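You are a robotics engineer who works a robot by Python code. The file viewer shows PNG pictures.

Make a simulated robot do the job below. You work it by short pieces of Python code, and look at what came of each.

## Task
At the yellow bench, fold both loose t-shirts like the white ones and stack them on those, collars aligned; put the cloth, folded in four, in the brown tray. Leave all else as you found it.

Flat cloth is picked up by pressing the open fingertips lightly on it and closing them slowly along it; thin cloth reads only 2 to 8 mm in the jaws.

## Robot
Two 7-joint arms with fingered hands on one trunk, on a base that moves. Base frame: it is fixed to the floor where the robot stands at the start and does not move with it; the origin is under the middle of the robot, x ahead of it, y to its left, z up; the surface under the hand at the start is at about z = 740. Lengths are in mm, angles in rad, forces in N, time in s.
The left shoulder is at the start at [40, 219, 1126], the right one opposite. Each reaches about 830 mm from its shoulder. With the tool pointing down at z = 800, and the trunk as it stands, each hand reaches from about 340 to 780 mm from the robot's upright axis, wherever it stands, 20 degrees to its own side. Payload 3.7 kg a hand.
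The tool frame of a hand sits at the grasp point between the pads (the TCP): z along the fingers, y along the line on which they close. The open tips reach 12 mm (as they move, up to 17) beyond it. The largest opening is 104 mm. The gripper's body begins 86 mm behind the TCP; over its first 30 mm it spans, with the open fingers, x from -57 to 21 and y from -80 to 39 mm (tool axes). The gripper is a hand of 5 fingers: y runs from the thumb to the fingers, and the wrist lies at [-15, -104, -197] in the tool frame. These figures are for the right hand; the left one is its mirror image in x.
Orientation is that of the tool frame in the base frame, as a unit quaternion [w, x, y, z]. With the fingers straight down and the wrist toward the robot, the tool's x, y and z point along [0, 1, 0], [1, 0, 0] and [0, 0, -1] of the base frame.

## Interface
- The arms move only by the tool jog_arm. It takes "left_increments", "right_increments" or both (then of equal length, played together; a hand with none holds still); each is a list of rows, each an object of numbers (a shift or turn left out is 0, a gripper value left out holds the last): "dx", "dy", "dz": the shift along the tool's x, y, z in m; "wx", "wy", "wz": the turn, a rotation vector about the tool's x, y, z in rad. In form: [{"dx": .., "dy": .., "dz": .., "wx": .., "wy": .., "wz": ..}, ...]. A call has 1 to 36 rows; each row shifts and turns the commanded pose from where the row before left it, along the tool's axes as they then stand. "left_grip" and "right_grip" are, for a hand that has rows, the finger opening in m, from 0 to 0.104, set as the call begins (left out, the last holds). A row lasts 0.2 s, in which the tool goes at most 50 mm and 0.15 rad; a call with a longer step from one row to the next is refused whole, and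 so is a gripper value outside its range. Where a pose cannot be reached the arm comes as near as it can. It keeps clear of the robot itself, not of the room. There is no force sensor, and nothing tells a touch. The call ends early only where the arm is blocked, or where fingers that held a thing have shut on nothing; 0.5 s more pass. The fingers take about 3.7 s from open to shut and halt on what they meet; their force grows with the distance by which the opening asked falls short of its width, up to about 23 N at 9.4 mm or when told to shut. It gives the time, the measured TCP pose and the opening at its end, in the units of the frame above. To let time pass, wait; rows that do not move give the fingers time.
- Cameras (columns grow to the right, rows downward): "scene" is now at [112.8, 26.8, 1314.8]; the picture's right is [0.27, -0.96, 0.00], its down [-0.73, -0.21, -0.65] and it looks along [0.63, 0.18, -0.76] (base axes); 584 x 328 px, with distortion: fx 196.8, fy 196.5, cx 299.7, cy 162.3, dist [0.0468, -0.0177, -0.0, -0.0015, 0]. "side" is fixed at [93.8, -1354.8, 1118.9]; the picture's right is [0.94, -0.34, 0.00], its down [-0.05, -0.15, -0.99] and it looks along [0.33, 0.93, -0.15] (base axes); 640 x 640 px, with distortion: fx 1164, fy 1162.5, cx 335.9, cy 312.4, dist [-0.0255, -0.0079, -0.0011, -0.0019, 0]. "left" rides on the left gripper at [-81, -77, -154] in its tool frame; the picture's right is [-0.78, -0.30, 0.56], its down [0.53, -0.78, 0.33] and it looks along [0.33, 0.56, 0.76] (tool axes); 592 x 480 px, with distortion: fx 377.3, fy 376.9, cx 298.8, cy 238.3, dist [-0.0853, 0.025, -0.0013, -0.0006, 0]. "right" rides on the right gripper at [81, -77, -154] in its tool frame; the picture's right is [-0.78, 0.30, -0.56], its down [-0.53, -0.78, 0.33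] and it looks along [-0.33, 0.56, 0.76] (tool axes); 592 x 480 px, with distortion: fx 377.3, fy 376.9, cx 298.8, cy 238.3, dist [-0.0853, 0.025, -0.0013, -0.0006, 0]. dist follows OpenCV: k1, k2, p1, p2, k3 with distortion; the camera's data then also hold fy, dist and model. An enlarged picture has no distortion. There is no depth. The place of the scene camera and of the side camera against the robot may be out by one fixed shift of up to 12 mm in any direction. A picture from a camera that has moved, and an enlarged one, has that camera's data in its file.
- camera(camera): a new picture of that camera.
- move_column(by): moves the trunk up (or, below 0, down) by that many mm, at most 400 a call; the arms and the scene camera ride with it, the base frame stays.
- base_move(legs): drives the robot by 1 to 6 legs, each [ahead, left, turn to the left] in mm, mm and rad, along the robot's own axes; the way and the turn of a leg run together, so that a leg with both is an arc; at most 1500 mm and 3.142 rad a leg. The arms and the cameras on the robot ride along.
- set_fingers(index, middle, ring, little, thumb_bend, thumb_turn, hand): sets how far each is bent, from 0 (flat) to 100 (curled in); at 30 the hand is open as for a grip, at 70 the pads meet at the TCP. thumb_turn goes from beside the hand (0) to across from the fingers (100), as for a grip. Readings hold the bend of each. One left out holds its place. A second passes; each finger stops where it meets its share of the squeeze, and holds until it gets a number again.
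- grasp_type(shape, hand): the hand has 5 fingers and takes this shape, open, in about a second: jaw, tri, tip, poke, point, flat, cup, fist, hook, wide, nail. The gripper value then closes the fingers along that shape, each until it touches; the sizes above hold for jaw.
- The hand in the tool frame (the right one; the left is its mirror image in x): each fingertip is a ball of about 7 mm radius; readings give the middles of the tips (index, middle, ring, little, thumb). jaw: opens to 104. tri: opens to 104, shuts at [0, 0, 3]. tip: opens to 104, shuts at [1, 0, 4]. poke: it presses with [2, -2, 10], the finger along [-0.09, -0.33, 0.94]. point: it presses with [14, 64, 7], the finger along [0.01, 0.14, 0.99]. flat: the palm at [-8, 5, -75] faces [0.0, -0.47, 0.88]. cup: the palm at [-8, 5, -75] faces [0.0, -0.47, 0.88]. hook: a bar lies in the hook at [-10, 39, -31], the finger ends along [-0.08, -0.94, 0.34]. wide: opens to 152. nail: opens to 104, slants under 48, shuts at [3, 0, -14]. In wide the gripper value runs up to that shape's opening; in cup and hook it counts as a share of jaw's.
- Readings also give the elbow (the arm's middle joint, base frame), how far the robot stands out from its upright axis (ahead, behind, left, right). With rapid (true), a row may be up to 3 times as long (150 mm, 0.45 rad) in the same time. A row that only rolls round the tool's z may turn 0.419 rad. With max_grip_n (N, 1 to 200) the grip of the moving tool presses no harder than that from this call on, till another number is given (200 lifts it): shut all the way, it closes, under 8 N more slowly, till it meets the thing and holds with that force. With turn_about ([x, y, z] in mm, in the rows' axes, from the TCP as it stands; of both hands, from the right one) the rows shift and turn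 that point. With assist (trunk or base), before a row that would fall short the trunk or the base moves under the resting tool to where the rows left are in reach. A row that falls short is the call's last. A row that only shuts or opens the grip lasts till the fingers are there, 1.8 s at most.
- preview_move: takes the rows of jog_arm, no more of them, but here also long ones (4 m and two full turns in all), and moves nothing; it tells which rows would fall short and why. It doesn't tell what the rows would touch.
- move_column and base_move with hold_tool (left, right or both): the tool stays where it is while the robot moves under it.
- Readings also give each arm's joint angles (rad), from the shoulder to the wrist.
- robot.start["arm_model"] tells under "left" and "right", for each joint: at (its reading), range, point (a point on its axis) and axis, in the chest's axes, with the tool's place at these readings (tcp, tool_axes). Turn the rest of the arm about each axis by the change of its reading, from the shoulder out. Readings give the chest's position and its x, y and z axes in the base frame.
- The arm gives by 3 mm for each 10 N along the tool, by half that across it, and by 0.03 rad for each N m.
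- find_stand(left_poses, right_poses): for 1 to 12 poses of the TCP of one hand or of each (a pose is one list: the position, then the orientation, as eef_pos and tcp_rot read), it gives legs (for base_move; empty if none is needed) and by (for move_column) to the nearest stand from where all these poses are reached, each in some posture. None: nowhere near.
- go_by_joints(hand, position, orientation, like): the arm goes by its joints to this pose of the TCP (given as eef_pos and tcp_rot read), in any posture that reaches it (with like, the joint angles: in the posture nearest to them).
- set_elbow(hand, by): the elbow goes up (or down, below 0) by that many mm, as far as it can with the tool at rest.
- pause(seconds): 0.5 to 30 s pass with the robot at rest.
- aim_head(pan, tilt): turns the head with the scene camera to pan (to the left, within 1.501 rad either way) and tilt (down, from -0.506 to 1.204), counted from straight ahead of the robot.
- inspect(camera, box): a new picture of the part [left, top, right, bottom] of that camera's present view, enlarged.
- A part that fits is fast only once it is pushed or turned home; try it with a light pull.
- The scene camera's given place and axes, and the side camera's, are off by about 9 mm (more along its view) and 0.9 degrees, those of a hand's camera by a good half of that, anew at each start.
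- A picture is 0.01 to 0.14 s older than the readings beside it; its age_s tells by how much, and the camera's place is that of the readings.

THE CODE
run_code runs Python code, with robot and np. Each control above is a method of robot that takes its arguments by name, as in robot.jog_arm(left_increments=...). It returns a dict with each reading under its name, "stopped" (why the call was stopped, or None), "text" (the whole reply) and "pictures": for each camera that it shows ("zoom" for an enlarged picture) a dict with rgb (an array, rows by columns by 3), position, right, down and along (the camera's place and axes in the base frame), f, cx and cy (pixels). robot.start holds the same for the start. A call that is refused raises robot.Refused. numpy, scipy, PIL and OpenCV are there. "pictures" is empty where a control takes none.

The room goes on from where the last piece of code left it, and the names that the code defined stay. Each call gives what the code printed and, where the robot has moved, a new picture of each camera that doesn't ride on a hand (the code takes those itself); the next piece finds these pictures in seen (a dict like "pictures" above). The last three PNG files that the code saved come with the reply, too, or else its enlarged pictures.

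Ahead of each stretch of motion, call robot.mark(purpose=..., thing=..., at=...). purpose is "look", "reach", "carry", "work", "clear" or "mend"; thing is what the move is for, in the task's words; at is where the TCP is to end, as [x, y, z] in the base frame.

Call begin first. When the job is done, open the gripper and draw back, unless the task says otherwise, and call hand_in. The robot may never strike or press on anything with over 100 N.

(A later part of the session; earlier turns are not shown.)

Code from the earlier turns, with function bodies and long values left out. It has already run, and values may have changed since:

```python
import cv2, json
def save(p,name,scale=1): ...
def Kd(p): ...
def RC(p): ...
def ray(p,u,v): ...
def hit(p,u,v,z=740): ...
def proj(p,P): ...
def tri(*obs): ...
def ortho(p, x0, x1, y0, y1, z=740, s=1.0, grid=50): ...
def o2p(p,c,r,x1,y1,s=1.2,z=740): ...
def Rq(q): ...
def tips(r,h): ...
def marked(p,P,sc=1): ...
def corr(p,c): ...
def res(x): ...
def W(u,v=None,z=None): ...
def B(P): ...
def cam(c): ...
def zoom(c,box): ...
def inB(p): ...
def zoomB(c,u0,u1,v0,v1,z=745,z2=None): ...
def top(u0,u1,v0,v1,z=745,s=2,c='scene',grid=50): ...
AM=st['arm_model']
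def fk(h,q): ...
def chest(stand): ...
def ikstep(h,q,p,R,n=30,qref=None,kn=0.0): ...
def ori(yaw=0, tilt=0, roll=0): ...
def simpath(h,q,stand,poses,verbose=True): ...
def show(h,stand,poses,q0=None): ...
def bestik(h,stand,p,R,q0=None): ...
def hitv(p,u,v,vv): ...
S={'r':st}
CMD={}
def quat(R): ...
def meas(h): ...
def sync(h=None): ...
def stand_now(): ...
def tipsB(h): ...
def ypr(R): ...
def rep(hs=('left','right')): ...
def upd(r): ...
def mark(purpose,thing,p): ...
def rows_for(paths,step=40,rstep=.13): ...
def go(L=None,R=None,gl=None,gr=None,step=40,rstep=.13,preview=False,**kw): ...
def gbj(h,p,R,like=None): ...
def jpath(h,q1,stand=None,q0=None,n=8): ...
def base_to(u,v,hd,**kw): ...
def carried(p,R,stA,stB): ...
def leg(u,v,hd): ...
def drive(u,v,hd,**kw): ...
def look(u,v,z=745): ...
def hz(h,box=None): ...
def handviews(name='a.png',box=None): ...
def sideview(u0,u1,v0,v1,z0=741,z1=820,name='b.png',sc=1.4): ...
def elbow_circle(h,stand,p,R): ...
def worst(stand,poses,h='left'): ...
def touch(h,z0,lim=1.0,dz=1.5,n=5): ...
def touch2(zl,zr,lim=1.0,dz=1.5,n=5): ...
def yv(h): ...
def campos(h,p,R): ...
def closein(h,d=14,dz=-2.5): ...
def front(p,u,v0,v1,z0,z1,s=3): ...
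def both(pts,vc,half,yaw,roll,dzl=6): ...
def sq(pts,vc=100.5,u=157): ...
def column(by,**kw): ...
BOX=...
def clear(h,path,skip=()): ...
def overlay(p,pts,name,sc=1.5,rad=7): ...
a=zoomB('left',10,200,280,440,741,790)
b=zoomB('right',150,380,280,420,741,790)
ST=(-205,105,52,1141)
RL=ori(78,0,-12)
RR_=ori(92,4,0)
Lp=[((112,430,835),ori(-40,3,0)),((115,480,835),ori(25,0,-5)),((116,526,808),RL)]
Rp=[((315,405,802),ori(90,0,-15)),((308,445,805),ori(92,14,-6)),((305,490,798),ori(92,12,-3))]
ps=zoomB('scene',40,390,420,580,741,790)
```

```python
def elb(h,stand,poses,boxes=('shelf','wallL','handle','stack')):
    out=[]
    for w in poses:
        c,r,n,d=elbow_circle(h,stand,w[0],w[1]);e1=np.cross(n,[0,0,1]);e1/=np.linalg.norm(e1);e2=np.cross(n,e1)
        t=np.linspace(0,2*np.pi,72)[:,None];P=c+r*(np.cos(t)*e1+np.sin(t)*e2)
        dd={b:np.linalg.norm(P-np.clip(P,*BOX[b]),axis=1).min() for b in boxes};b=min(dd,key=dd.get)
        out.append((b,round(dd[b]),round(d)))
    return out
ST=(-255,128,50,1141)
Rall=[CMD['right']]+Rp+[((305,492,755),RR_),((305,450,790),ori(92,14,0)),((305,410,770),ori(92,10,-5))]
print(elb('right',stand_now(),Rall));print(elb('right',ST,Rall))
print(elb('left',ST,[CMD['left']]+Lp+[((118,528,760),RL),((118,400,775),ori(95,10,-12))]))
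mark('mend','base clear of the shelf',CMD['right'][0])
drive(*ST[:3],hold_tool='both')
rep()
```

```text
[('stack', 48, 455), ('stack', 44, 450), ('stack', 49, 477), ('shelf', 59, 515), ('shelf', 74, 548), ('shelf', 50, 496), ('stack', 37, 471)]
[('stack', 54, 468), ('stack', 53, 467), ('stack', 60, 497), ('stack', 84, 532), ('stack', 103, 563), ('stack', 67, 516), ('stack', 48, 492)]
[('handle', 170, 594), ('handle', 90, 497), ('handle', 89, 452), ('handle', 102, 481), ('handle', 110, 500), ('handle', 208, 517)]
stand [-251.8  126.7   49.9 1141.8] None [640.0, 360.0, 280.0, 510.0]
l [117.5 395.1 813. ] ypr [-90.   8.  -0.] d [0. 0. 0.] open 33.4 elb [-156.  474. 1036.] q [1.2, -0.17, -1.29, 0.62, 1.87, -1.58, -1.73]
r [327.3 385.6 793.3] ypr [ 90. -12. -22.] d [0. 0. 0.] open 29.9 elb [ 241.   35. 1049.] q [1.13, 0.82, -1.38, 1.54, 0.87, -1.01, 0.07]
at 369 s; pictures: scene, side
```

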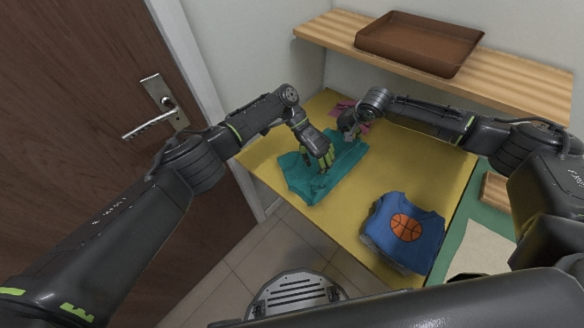

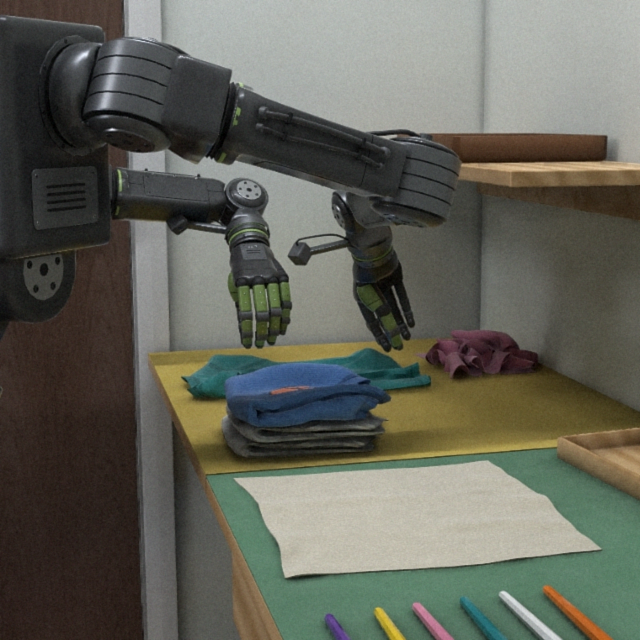

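```python
mark('reach','teal t-shirt left side',(303,497,790))
Rp=[((315,405,802),ori(90,0,-15)),((308,445,805),ori(92,14,-6)),((303,497,798),ori(92,10,-4))]
Lp=[((112,430,835),ori(-40,3,0)),((115,480,835),ori(25,0,-5)),((116,530,803),RL)]
assert clear('left',Lp)>10 and clear('right',Rp)>5
go(L=Lp,R=Rp,gl=34,gr=28,rstep=.145)
rep();print(tipsB('left').round(1));print(tipsB('right').round(1))
a,b=handviews('c.png')
a=zoomB('left',50,180,470,570,741,780);b=zoomB('right',240,370,450,530,741,780);ps=zoomB('scene',0,390,290,580,741,790)
save(np.hstack([ortho(ps,0,400,290,580,z=752,s=2),ortho(a,0,400,430,580,z=752,s=2),ortho(b,0,400,430,580,z=752,s=2)]),'a.png')
```

```text
left clearance (73, 'bench', 2)
right clearance (15, 'shelf', 1)
l [113.1 530.6 803.5] ypr [ 78.   0. -12.] d [-2.9  0.6  0.5] open 34.7 elb [-246.  529.  987.] q [1.04, 0.16, -1.35, 1.48, 0.37, -1.55, 1.79]
r [300.9 497.2 798.8] ypr [92. 10. -4.] d [-2.1  0.2  0.8] open 29.0 elb [ 226.   80. 1025.] q [1.08, 0.66, -1.25, 1.18, 1.44, -0.63, -0.42]
[[124.8 552.  801.2]
 [108.1 556.  797.3]
 [ 90.9 559.9 797.5]
 [ 74.7 565.4 806.9]
 [108.7 505.4 800.6]]
[[294.4 518.5 798.4]
 [310.9 519.2 800.1]
 [328.1 519.2 805.1]
 [341.1 519.4 819.4]
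 [302.  476.3 792.6]]
at 374 s; pictures: scene, side, c.png, a.png
```

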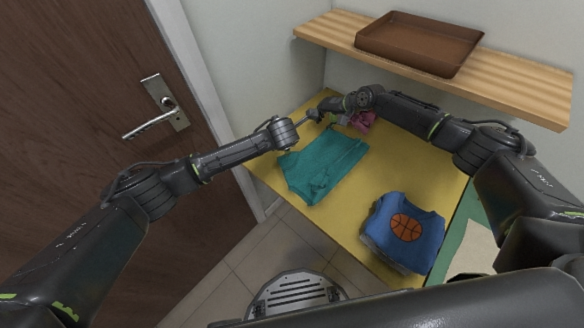

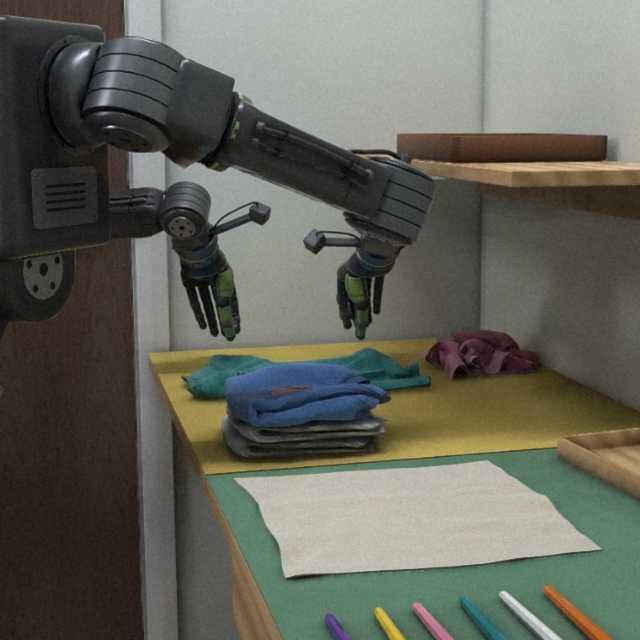

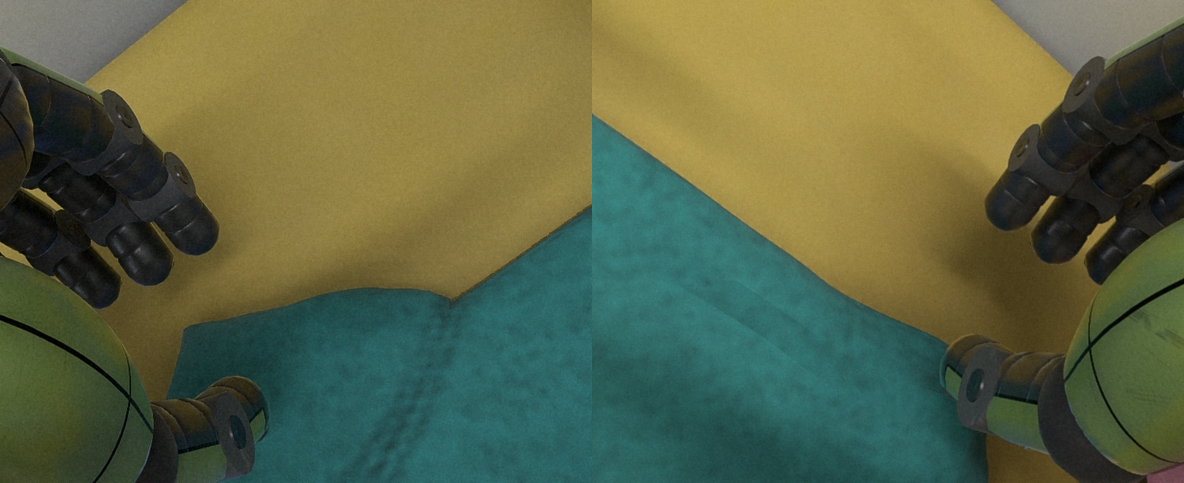

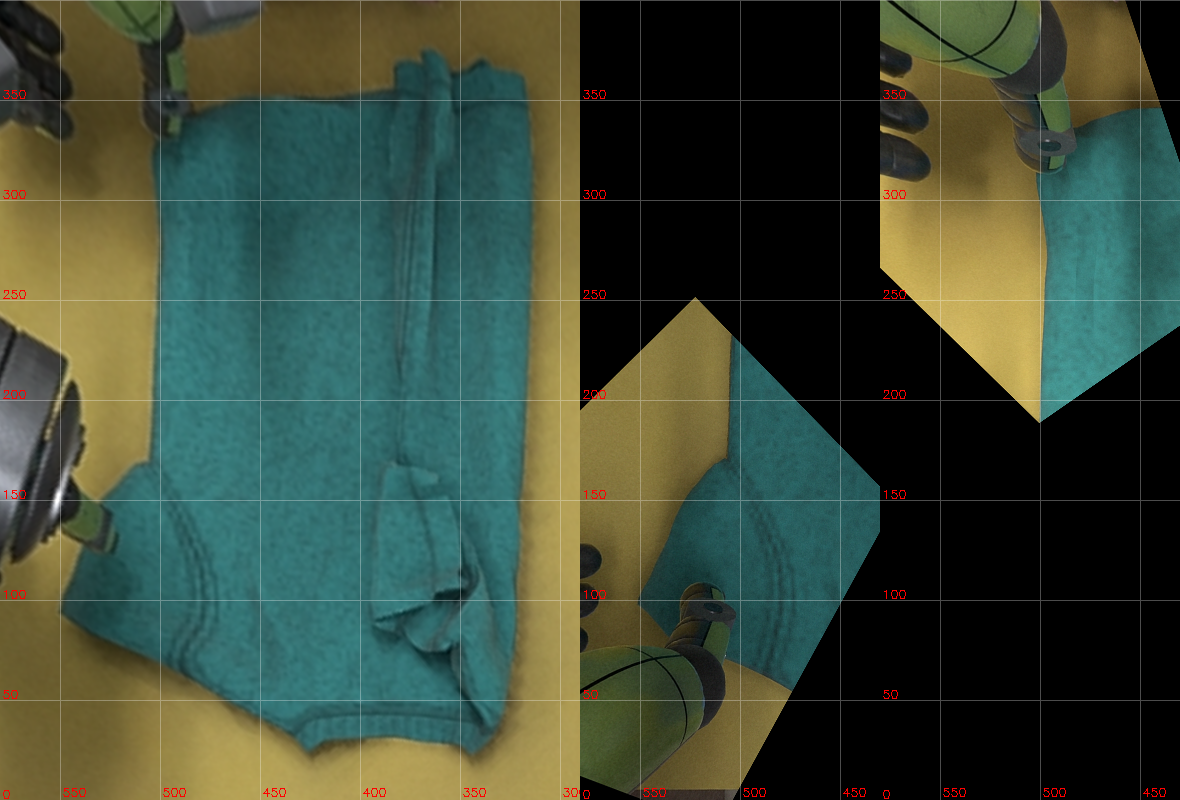

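```python
Lp=[((116,531,766),ori(78,-2,-11))];Rp=[((305,494,762),ori(92,-5,-5))]
assert clear('right',Rp)>5
go(L=Lp,R=Rp,step=14)
touch2(761.5,756.5,n=4)
rep();print(tipsB('left').round(1));print(tipsB('right').round(1))
a,b=handviews('a.png')
```

```text
right clearance (16, 'shelf', 0)
left 761.5 761.7 -0.7
right 756.5 756.5 -1.7
left 760.0 760.6 -0.3
right 755.0 755.2 -1.5
left 758.5 759.5 0.1
right 753.5 754.0 -1.2
left 757.0 759.3 1.4
right 752.0 752.5 -1.2
l [113.3 531.8 759.3] ypr [ 78.  -2. -11.] d [-2.7  0.8  2.3] open 35.2 elb [-245.  519.  974.] q [1.0, 0.14, -1.39, 1.37, 0.36, -1.45, 1.78]
r [303.3 495.  752.5] ypr [92. -5. -5.] d [-1.7  1.   0.5] open 29.0 elb [ 207.  136. 1026.] q [1.14, 0.48, -1.34, 0.92, 1.37, -0.81, -0.39]
[[125.1 553.1 756.2]
 [109.  557.8 752.4]
 [ 91.3 561.2 753. ]
 [ 75.3 567.  762.7]
 [108.6 506.6 757.1]]
[[297.4 515.6 746.5]
 [313.9 516.3 748.4]
 [331.  517.2 753.7]
 [343.7 520.8 767.8]
 [304.  473.1 751.9]]
at 378 s; pictures: scene, side, a.png
```

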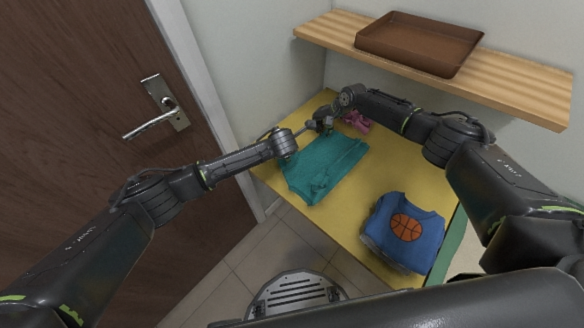

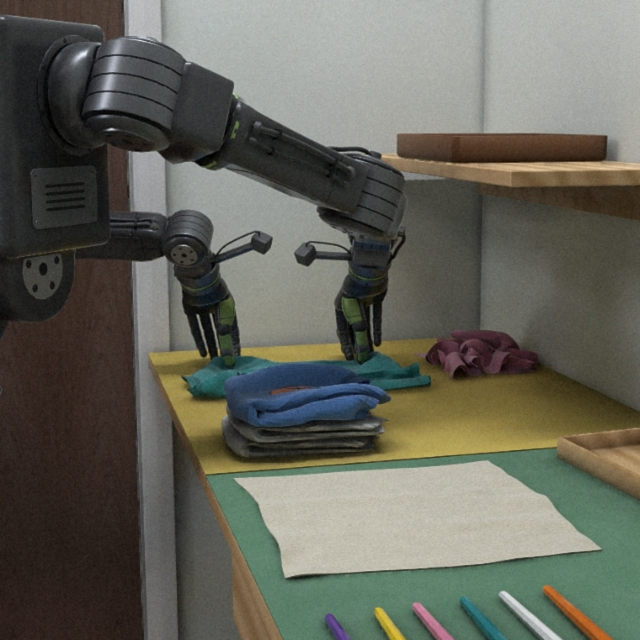

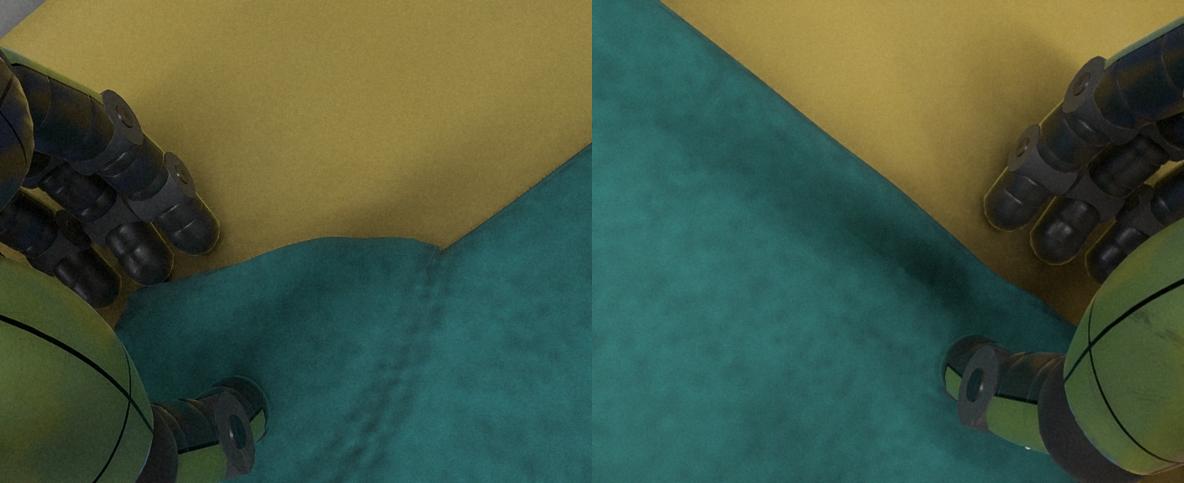

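```python
pL=closein('left',-12,-1.5);pR=closein('right',-12,-1.0)
go(L=[(pL,)],R=[(pR,)],gl=0,gr=0,step=2,max_grip_n=12)
go(L=[(pL,)],R=[(pR,)],gl=0,gr=0)
mark('work','teal t-shirt: fold the left side in',(305,420,765))
Rp=[((305,474,774),ori(92,4,-5))];assert clear('right',Rp)>5
go(L=[((114,505,787),ori(84,0,-11))],R=Rp,step=12)
rep();print(S['r']['left_fingertips'],S['r']['right_fingertips'])
a,b=handviews('a.png')
ps=zoomB('scene',20,380,300,560,741,800); save(ps,'b.png',1.8)
```

```text
right clearance (27, 'shelf', 0)
l [111.1 505.2 787.2] ypr [ 84.   0. -11.] d [-2.9  0.2  0.2] open 0.0 elb [-230.  508.  974.] q [1.0, 0.08, -1.37, 1.44, 0.31, -1.65, 1.9]
r [303.7 475.3 775.6] ypr [92.  4. -5.] d [-1.3  1.3  1.6] open 0.0 elb [ 228.   79. 1028.] q [1.1, 0.67, -1.32, 1.18, 1.39, -0.67, -0.35]
[[-6.3, 6.7, 5.4], [10.7, 7.3, 4.7], [28.5, 0.2, 0.0], [43.0, 1.4, -11.4], [1.3, -10.3, 4.1]] [[6.2, 5.9, 4.9], [-11.2, 2.7, 6.1], [-28.0, -0.2, -0.4], [-43.2, 1.7, -11.3], [0.5, -6.6, 3.5]]
at 382 s; pictures: scene, side, a.png, b.png
```

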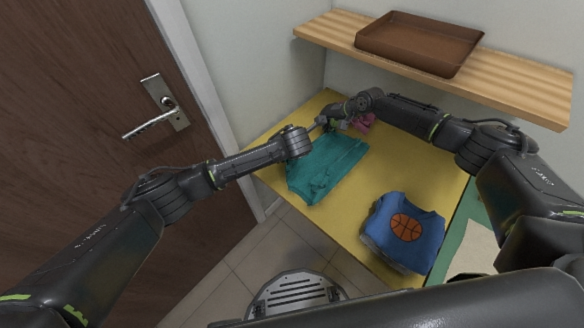

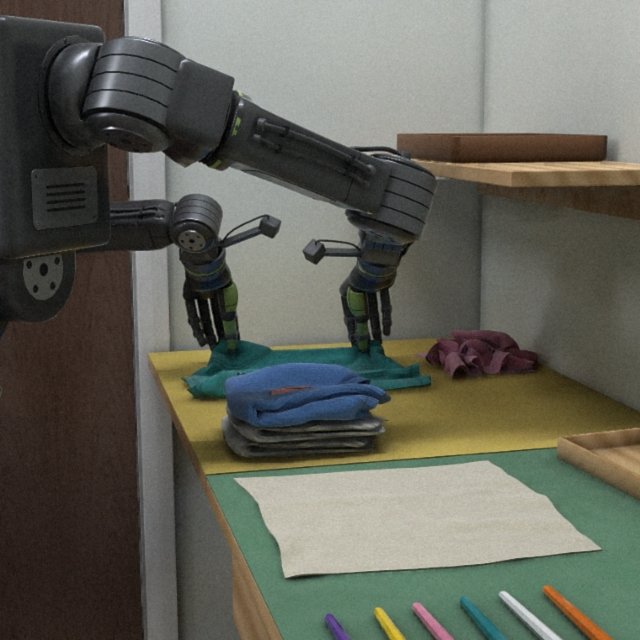

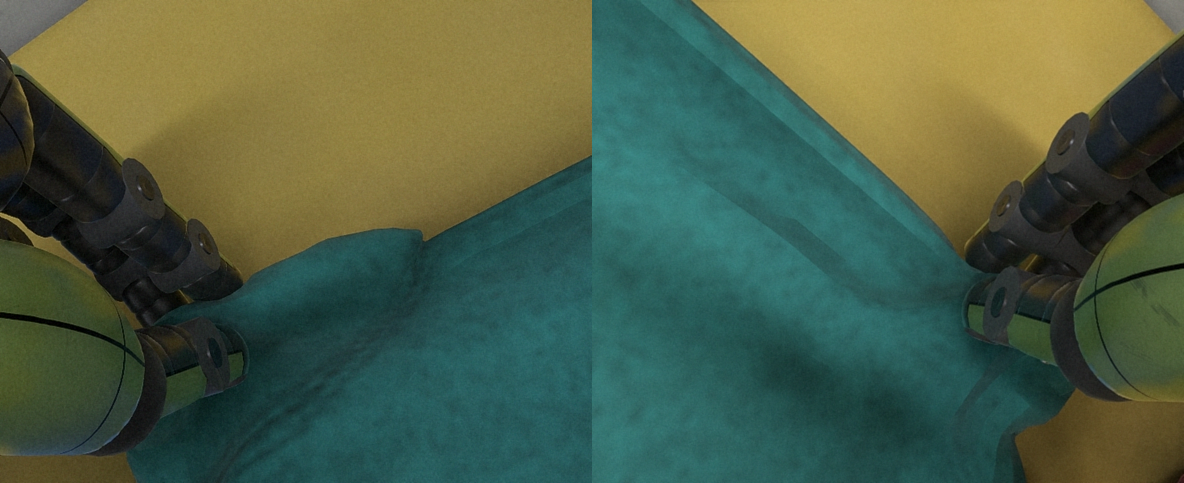

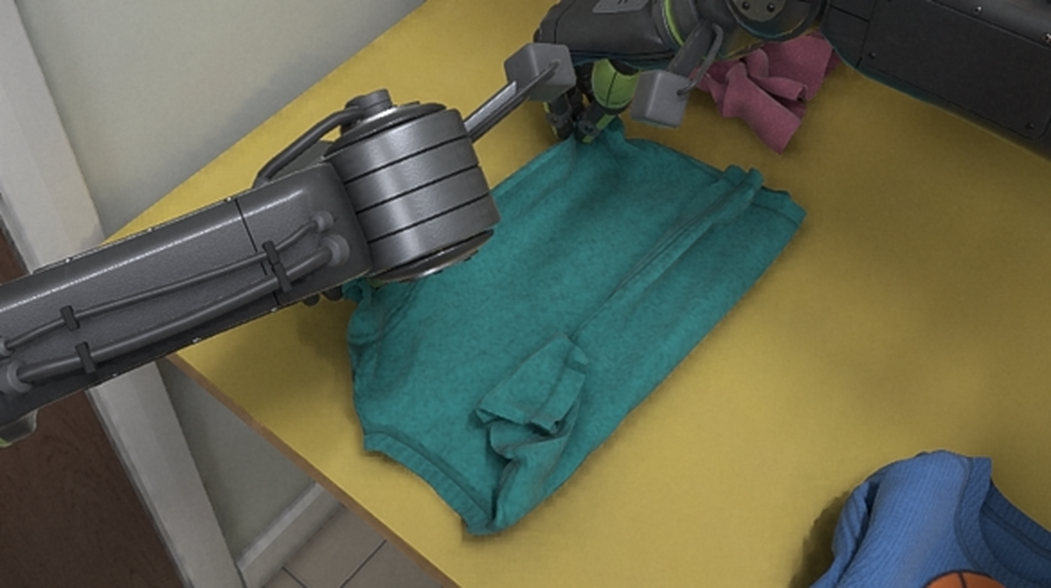

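```python
Lp=[((114,480,797),ori(86,0,-13)),((114,450,797),ori(88,2,-16)),((114,422,784),ori(88,4,-18))]
Rp=[((305,461,782),ori(91,8,-5)),((305,445,781),ori(90,10,-5)),((305,430,772),ori(90,12,-5))]
assert clear('right',Rp)>5;print(elb('right',stand_now(),Rp,('shelf',)),elb('left',stand_now(),Lp))
go(L=Lp,R=Rp,preview=True)
go(L=Lp,R=Rp,step=15)
rep()
ps=zoomB('scene',20,380,300,520,741,800); save(ps,'b.png',1.8)
a=zoomB('left',20,260,380,500,741,780);b=zoomB('right',140,370,380,500,741,780)
save(np.hstack([ortho(ps,0,400,290,520,z=752,s=2),ortho(a,0,400,340,520,z=752,s=2),ortho(b,0,400,340,520,z=752,s=2)]),'a.png')
a,b=handviews('c.png')
```

```text
right clearance (27, 'shelf', 0)
[('shelf', 100, 516), ('shelf', 97, 504), ('shelf', 96, 497)] [('handle', 122, 477), ('handle', 134, 469), ('handle', 151, 470)]
3 rows: every row is in reach
l [110.9 422.  784.7] ypr [ 88.   4. -18.] d [-3.1 -0.   0.7] open 0.0 elb [-210.  473.  955.] q [0.93, -0.04, -1.5, 1.54, 0.17, -1.81, 2.2]
r [303.3 430.4 773.2] ypr [90. 12. -5.] d [-1.7  0.4  1.2] open 0.0 elb [ 231.   12. 1022.] q [0.97, 0.86, -1.28, 1.4, 1.38, -0.49, -0.33]
at 384 s; pictures: scene, side, b.png, a.png, c.png
```

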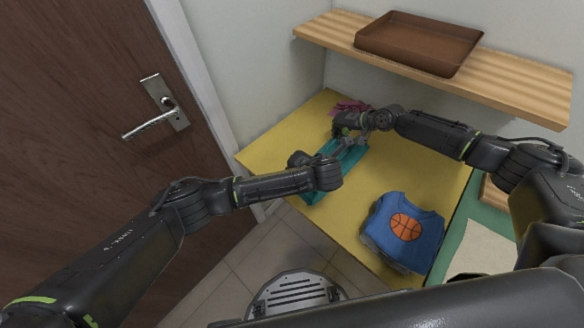

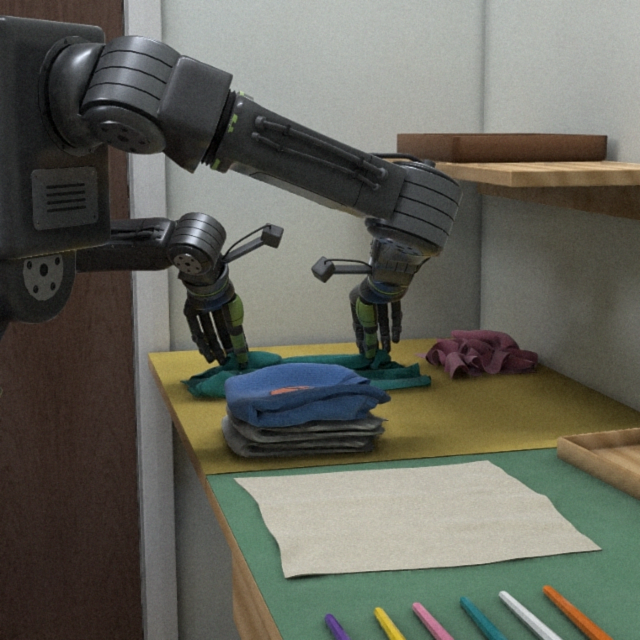

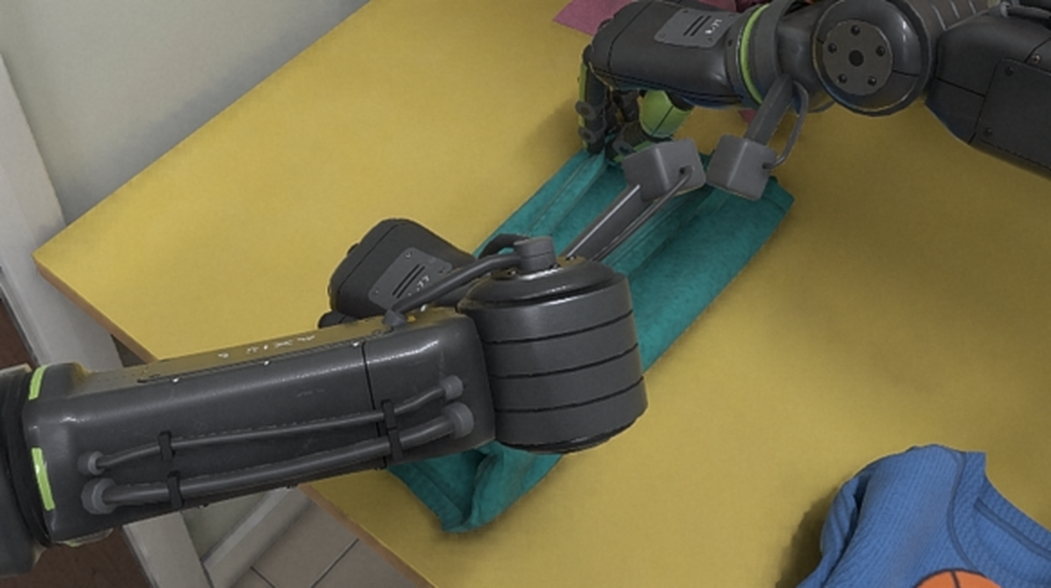

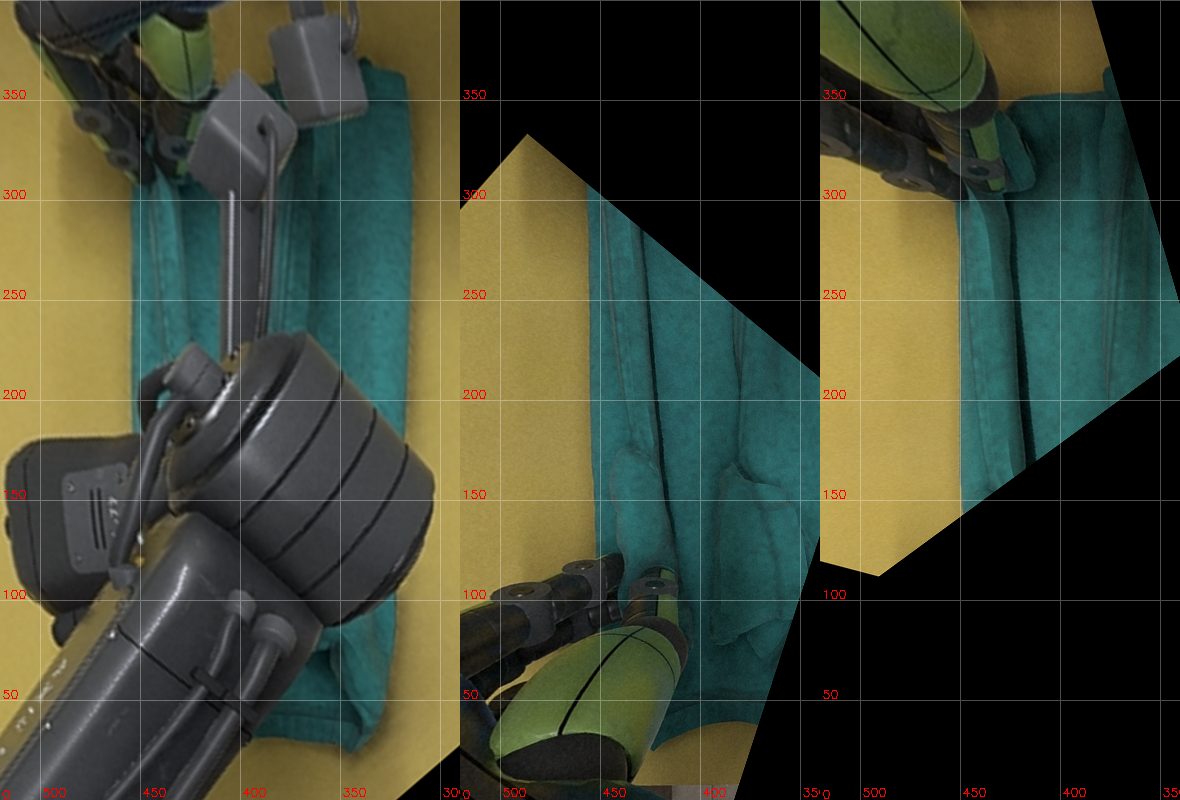

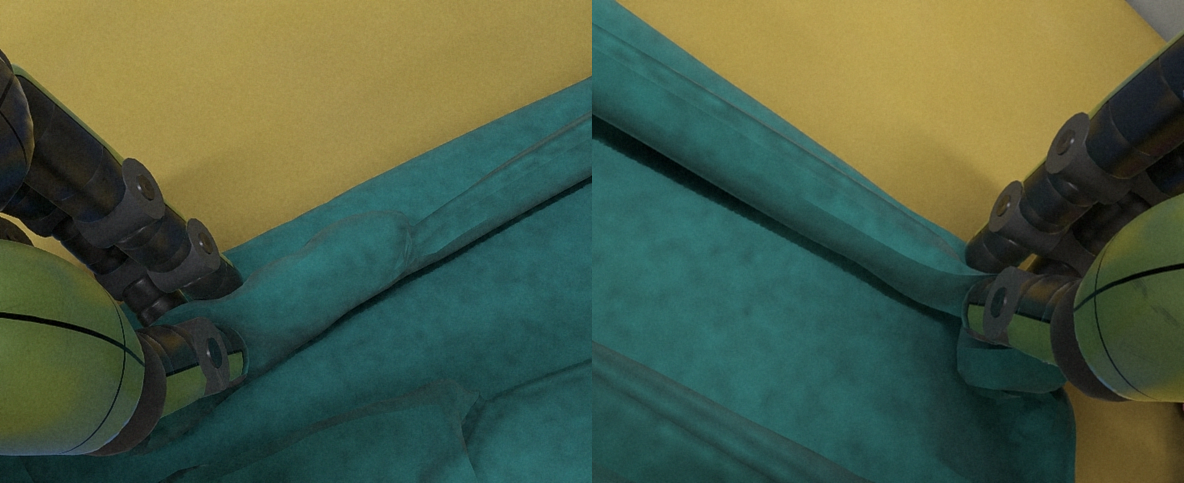

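```python
go(L=[((114,417,772),ori(88,2,-16))],R=[((305,426,762),ori(90,8,-5))],step=8)
go(L=[((114,403,773),ori(88,-2,-16))],R=[((305,413,763),ori(90,0,-6))],gl=30,gr=28,step=3)
Rp=[((305,408,778),ori(90,4,-7)),((303,406,792),ori(90,8,-9))];assert clear('right',Rp)>5
go(L=[((114,400,790),),((114,400,808),)],R=Rp,step=14)
rep()
ps=zoomB('scene',20,380,300,520,741,800); save(ps,'b.png',1.8)
a=zoomB('left',20,260,380,500,741,780);b=zoomB('right',140,370,380,500,741,780)
save(np.hstack([ortho(ps,0,400,290,520,z=752,s=2),ortho(a,0,400,340,520,z=752,s=2),ortho(b,0,400,340,520,z=752,s=2)]),'a.png')
a,b=handviews('c.png')
```

```text
right clearance (28, 'shelf', 0)
l [110.4 400.6 808. ] ypr [ 88.  -2. -16.] d [-3.6  0.6  0. ] open 30.1 elb [-195.  487.  991.] q [1.07, -0.04, -1.54, 1.59, 0.42, -1.82, 2.26]
r [301.  406.6 793.3] ypr [90.  8. -9.] d [-2.   0.6  1.3] open 27.4 elb [ 237.   -8. 1039.] q [1.01, 0.94, -1.3, 1.55, 1.18, -0.58, -0.13]
at 387 s; pictures: scene, side, b.png, a.png, c.png
```

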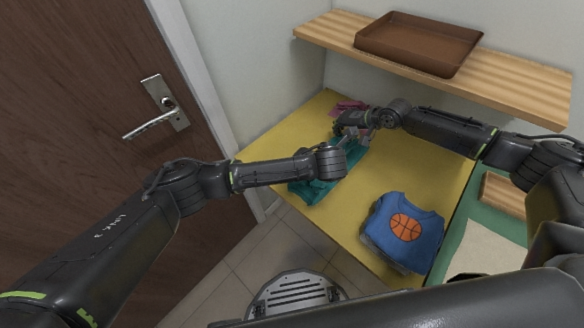

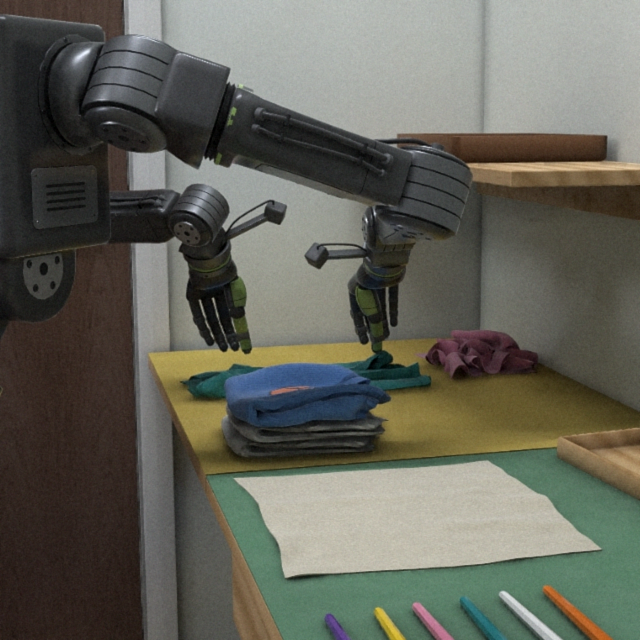

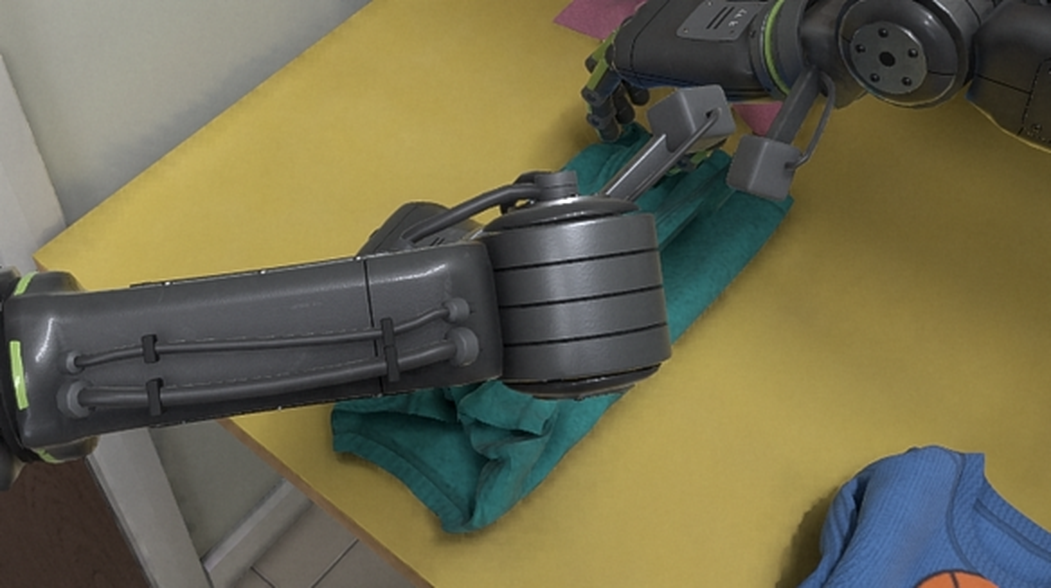

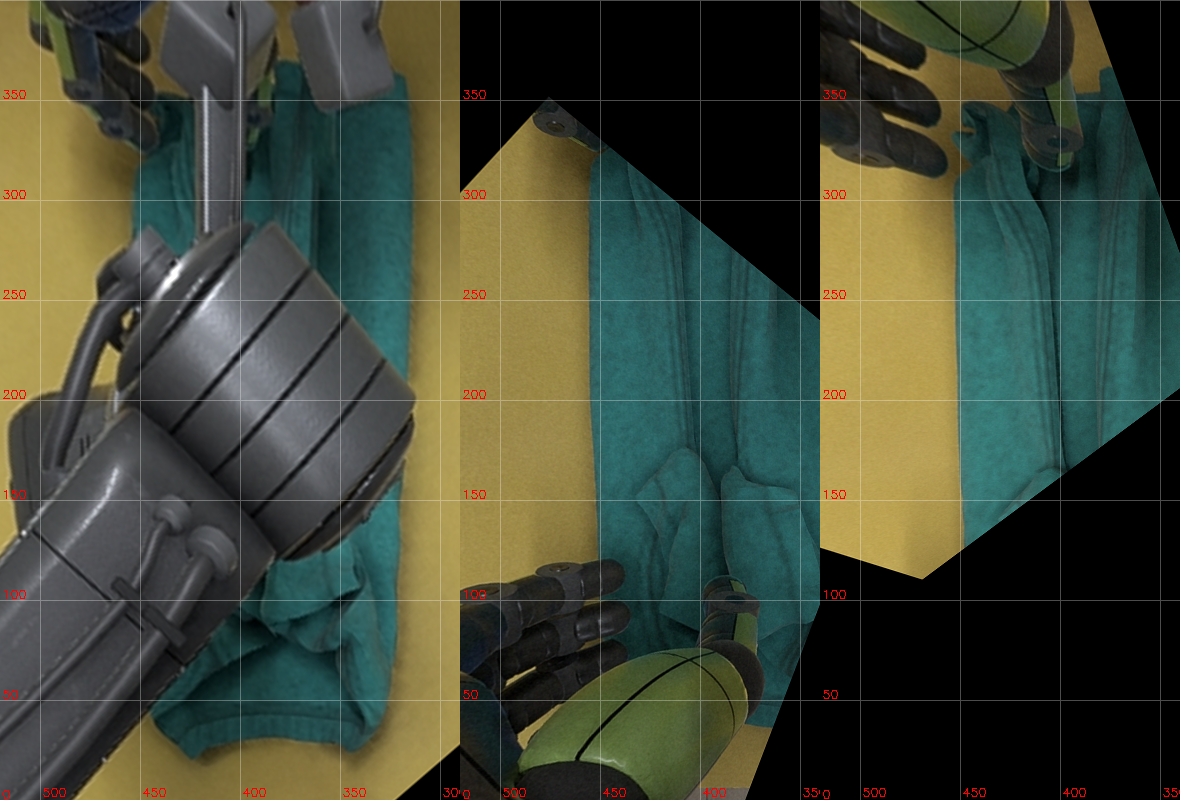

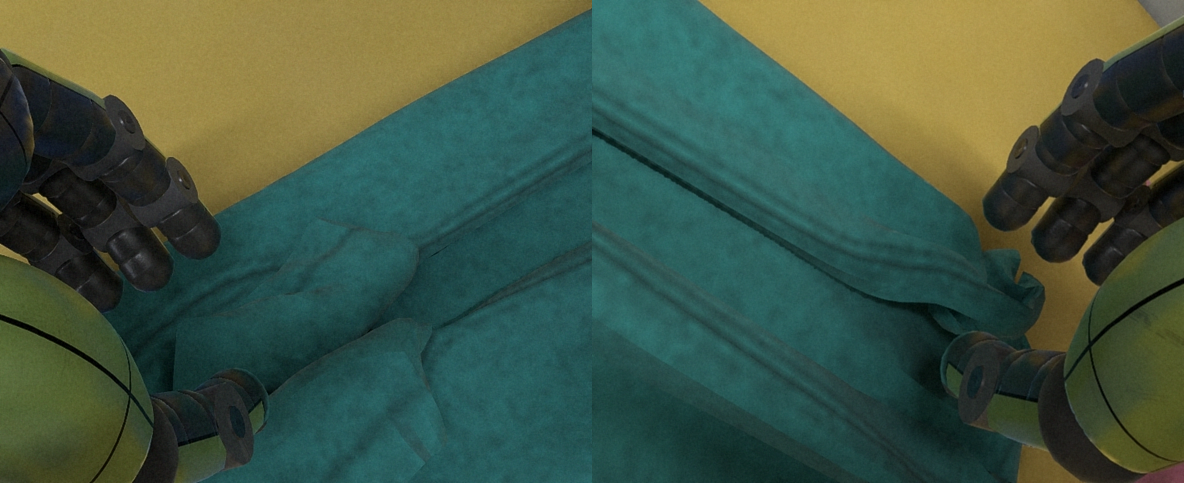

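```python
b=zoomB('right',290,365,390,465,741,780);save(b,'a.png',1.5)
pv=sideview(270,385,340,450,741,790,name='b.png')
ps=zoomB('scene',290,365,390,465,741,780);save(ps,'c.png',1.5)
```

```text
at 387 s; pictures: a.png, b.png, c.png
```

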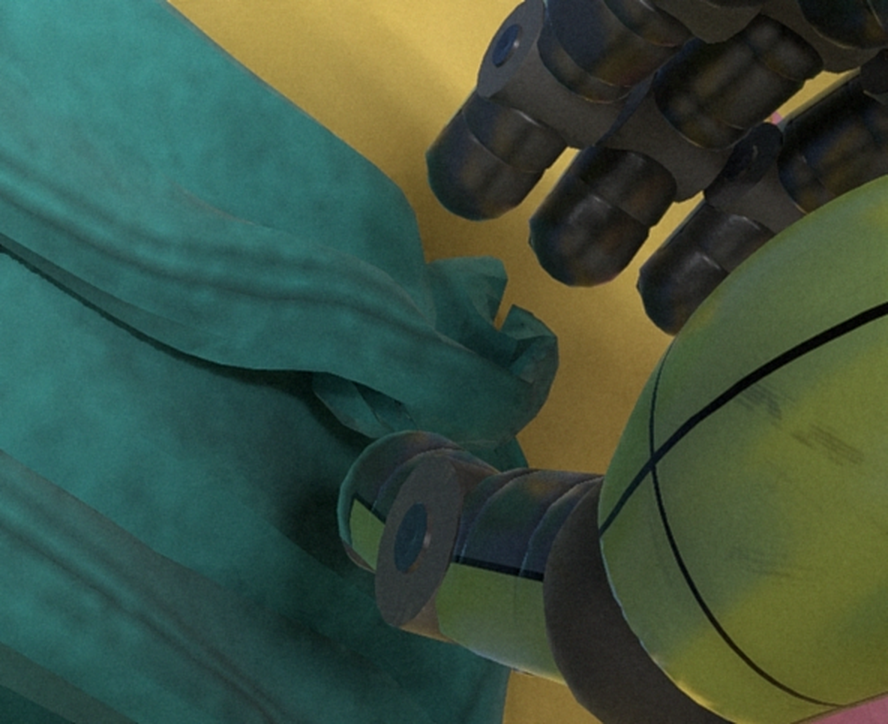

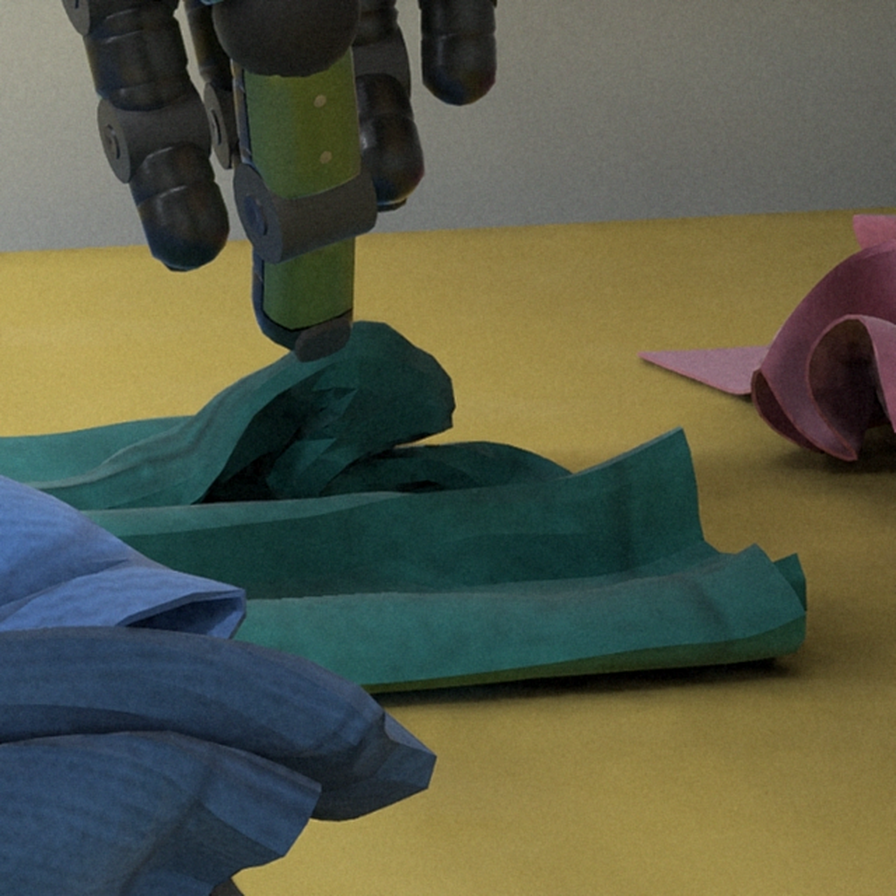

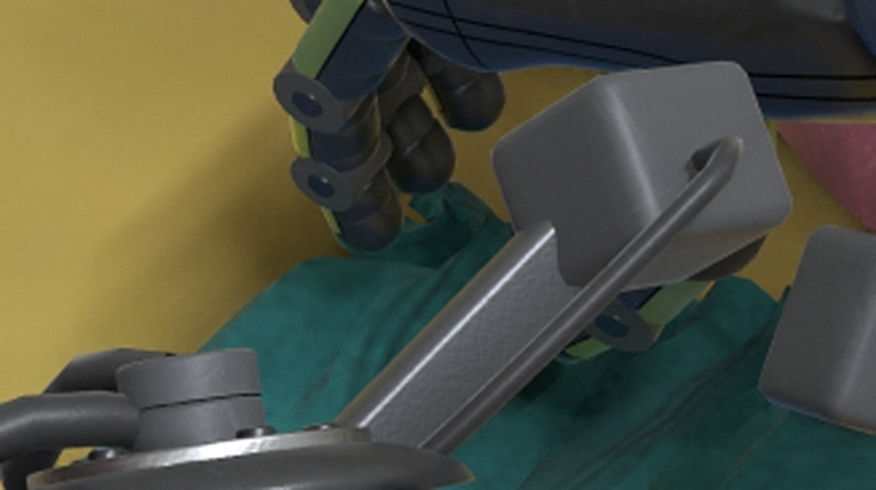

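```python
mark('work','teal t-shirt: smooth the hem end',(320,403,765))
Rp=[((314,390,793),ori(90,8,-9)),((320,384,775),ori(90,3,-6)),((320,384,765),ori(90,0,-5))]
Lp=[((105,410,825),ori(62,0,-14)),((90,425,830),ori(35,0,-12)),((85,430,830),ori(20,0,-10))]
assert clear('right',Rp)>5 and clear('left',Lp)>10;print(elb('right',stand_now(),Rp,('shelf',)),elb('left',stand_now(),Lp))
go(L=Lp,R=Rp,gr=68,step=[5,10,5],rstep=.12)
rep(['right'])
go(R=[((320,406,765),)],gr=24,step=3)
Rp=[((316,406,795),ori(86,10,-8))];assert clear('right',Rp)>5
go(R=Rp,step=15)
rep()
b=zoomB('right',240,375,330,465,741,780);save(b,'a.png',1.5)
pv=sideview(270,385,340,450,741,790,name='b.png')
```

```text
right clearance (21, 'shelf', 1)
left clearance (79, 'bench', 0)
[('shelf', 97, 468), ('shelf', 95, 487), ('shelf', 96, 496)] [('handle', 109, 420), ('handle', 91, 405), ('handle', 94, 412)]
r [318.2 384.4 766.4] ypr [90.  0. -5.] d [-1.8  0.4  1.4] open 68.8 elb [ 239.    5. 1041.] q [1.05, 0.91, -1.35, 1.41, 1.37, -0.68, -0.28]
STOPPED stopped in row 8 (right hand): the held thing left the tool; the commanded pose is now the measured one
time: 392.1
left_eef_pos: [491.9, 246.7, 830.2]
left_tcp_rot: [0.069, 0.609, 0.789, -0.05]
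left_opening: 30.1
left_shape: jaw
left_bend: [58.0, 59.0, 58.0, 58.0, 59.0, 100.0]
left_fingertips: [[-5.5, 22.6, 4.1], [11.8, 21.7, 4.2], [26.4, 22.4, -0.4], [42.6, 24.8, -11.5], [-0.3, -23.0, 2.9]]
left_joint angles: [1.311, 0.382, -1.658, 1.82, 0.77, -0.984, 1.19]
left_elbow: [139.0, 435.0, 1062.0]
right_eef_pos: [725.2, 201.0, 766.0]
right_tcp_rot: [0.044, 0.046, 0.998, -0.001]
right_opening: 22.3
right_shape: jaw
right_bend: [61.0, 61.0, 61.0, 61.0, 62.0, 100.0]
right_fingertips: [[5.8, 18.8, 3.8],
Traceback (most recent call last):
  File "code143", line 8, in <module>
    go(R=[((320,406,765),)],gr=24,step=3)
    ~~^^^^^^^^^^^^^^^^^^^^^^^^^^^^^^^^^^^
  File "code13", line 49, in go
    print('STOPPED',r['stopped']);print(r['text'][:600]);sync();raise RuntimeError('stopped')
                                                                ^^^^^^^^^^^^^^^^^^^^^^^^^^^^^
RuntimeError: stopped
at 392 s; pictures: scene, side
```

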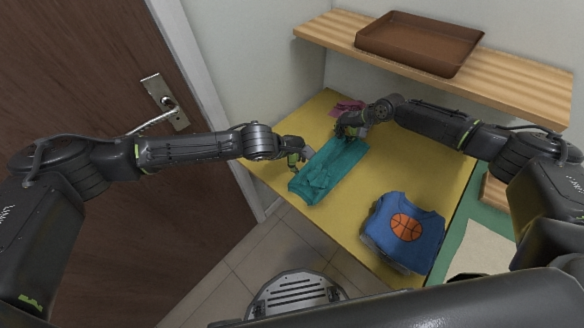

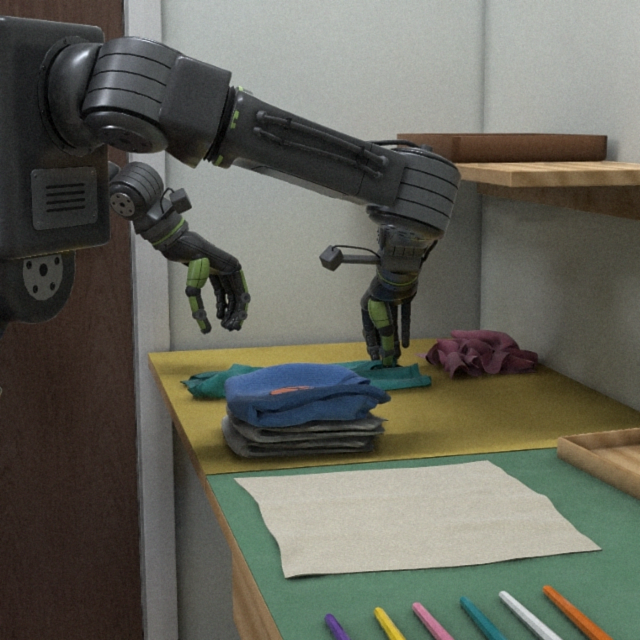

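```python
mark('reach','teal t-shirt collar end',(200,345,835))
Rp=[((316,405,795),ori(86,10,-8)),((200,345,835),ori(50,5,0))];assert clear('right',Rp)>5;print(elb('right',stand_now(),Rp))
go(R=Rp,step=[15,30],gr=38)
rep()
ps=zoomB('scene',20,380,300,470,741,790); save(ps,'b.png',1.8)
save(ortho(ps,0,400,290,490,z=752,s=2),'a.png')
pv=sideview(200,385,340,450,741,790,name='c.png')
```

```text
right clearance (23, 'shelf', 0)
[('stack', 45, 471), ('stack', 16, 323)]
l [ 82.3 430.3 830.2] ypr [ 20.   0. -10.] d [ 0.1 -0.1  0. ] open 30.1 elb [-287.  584. 1062.] q [1.31, 0.38, -1.66, 1.82, 0.77, -0.98, 1.19]
r [199.7 344.6 835.2] ypr [50.  5. -0.] d [-0.3 -0.4  0.2] open 37.0 elb [ 226.  -36. 1018.] q [0.82, 0.98, -1.13, 2.17, 0.47, -1.3, 1.17]
at 394 s; pictures: scene, side, b.png, a.png, c.png
```

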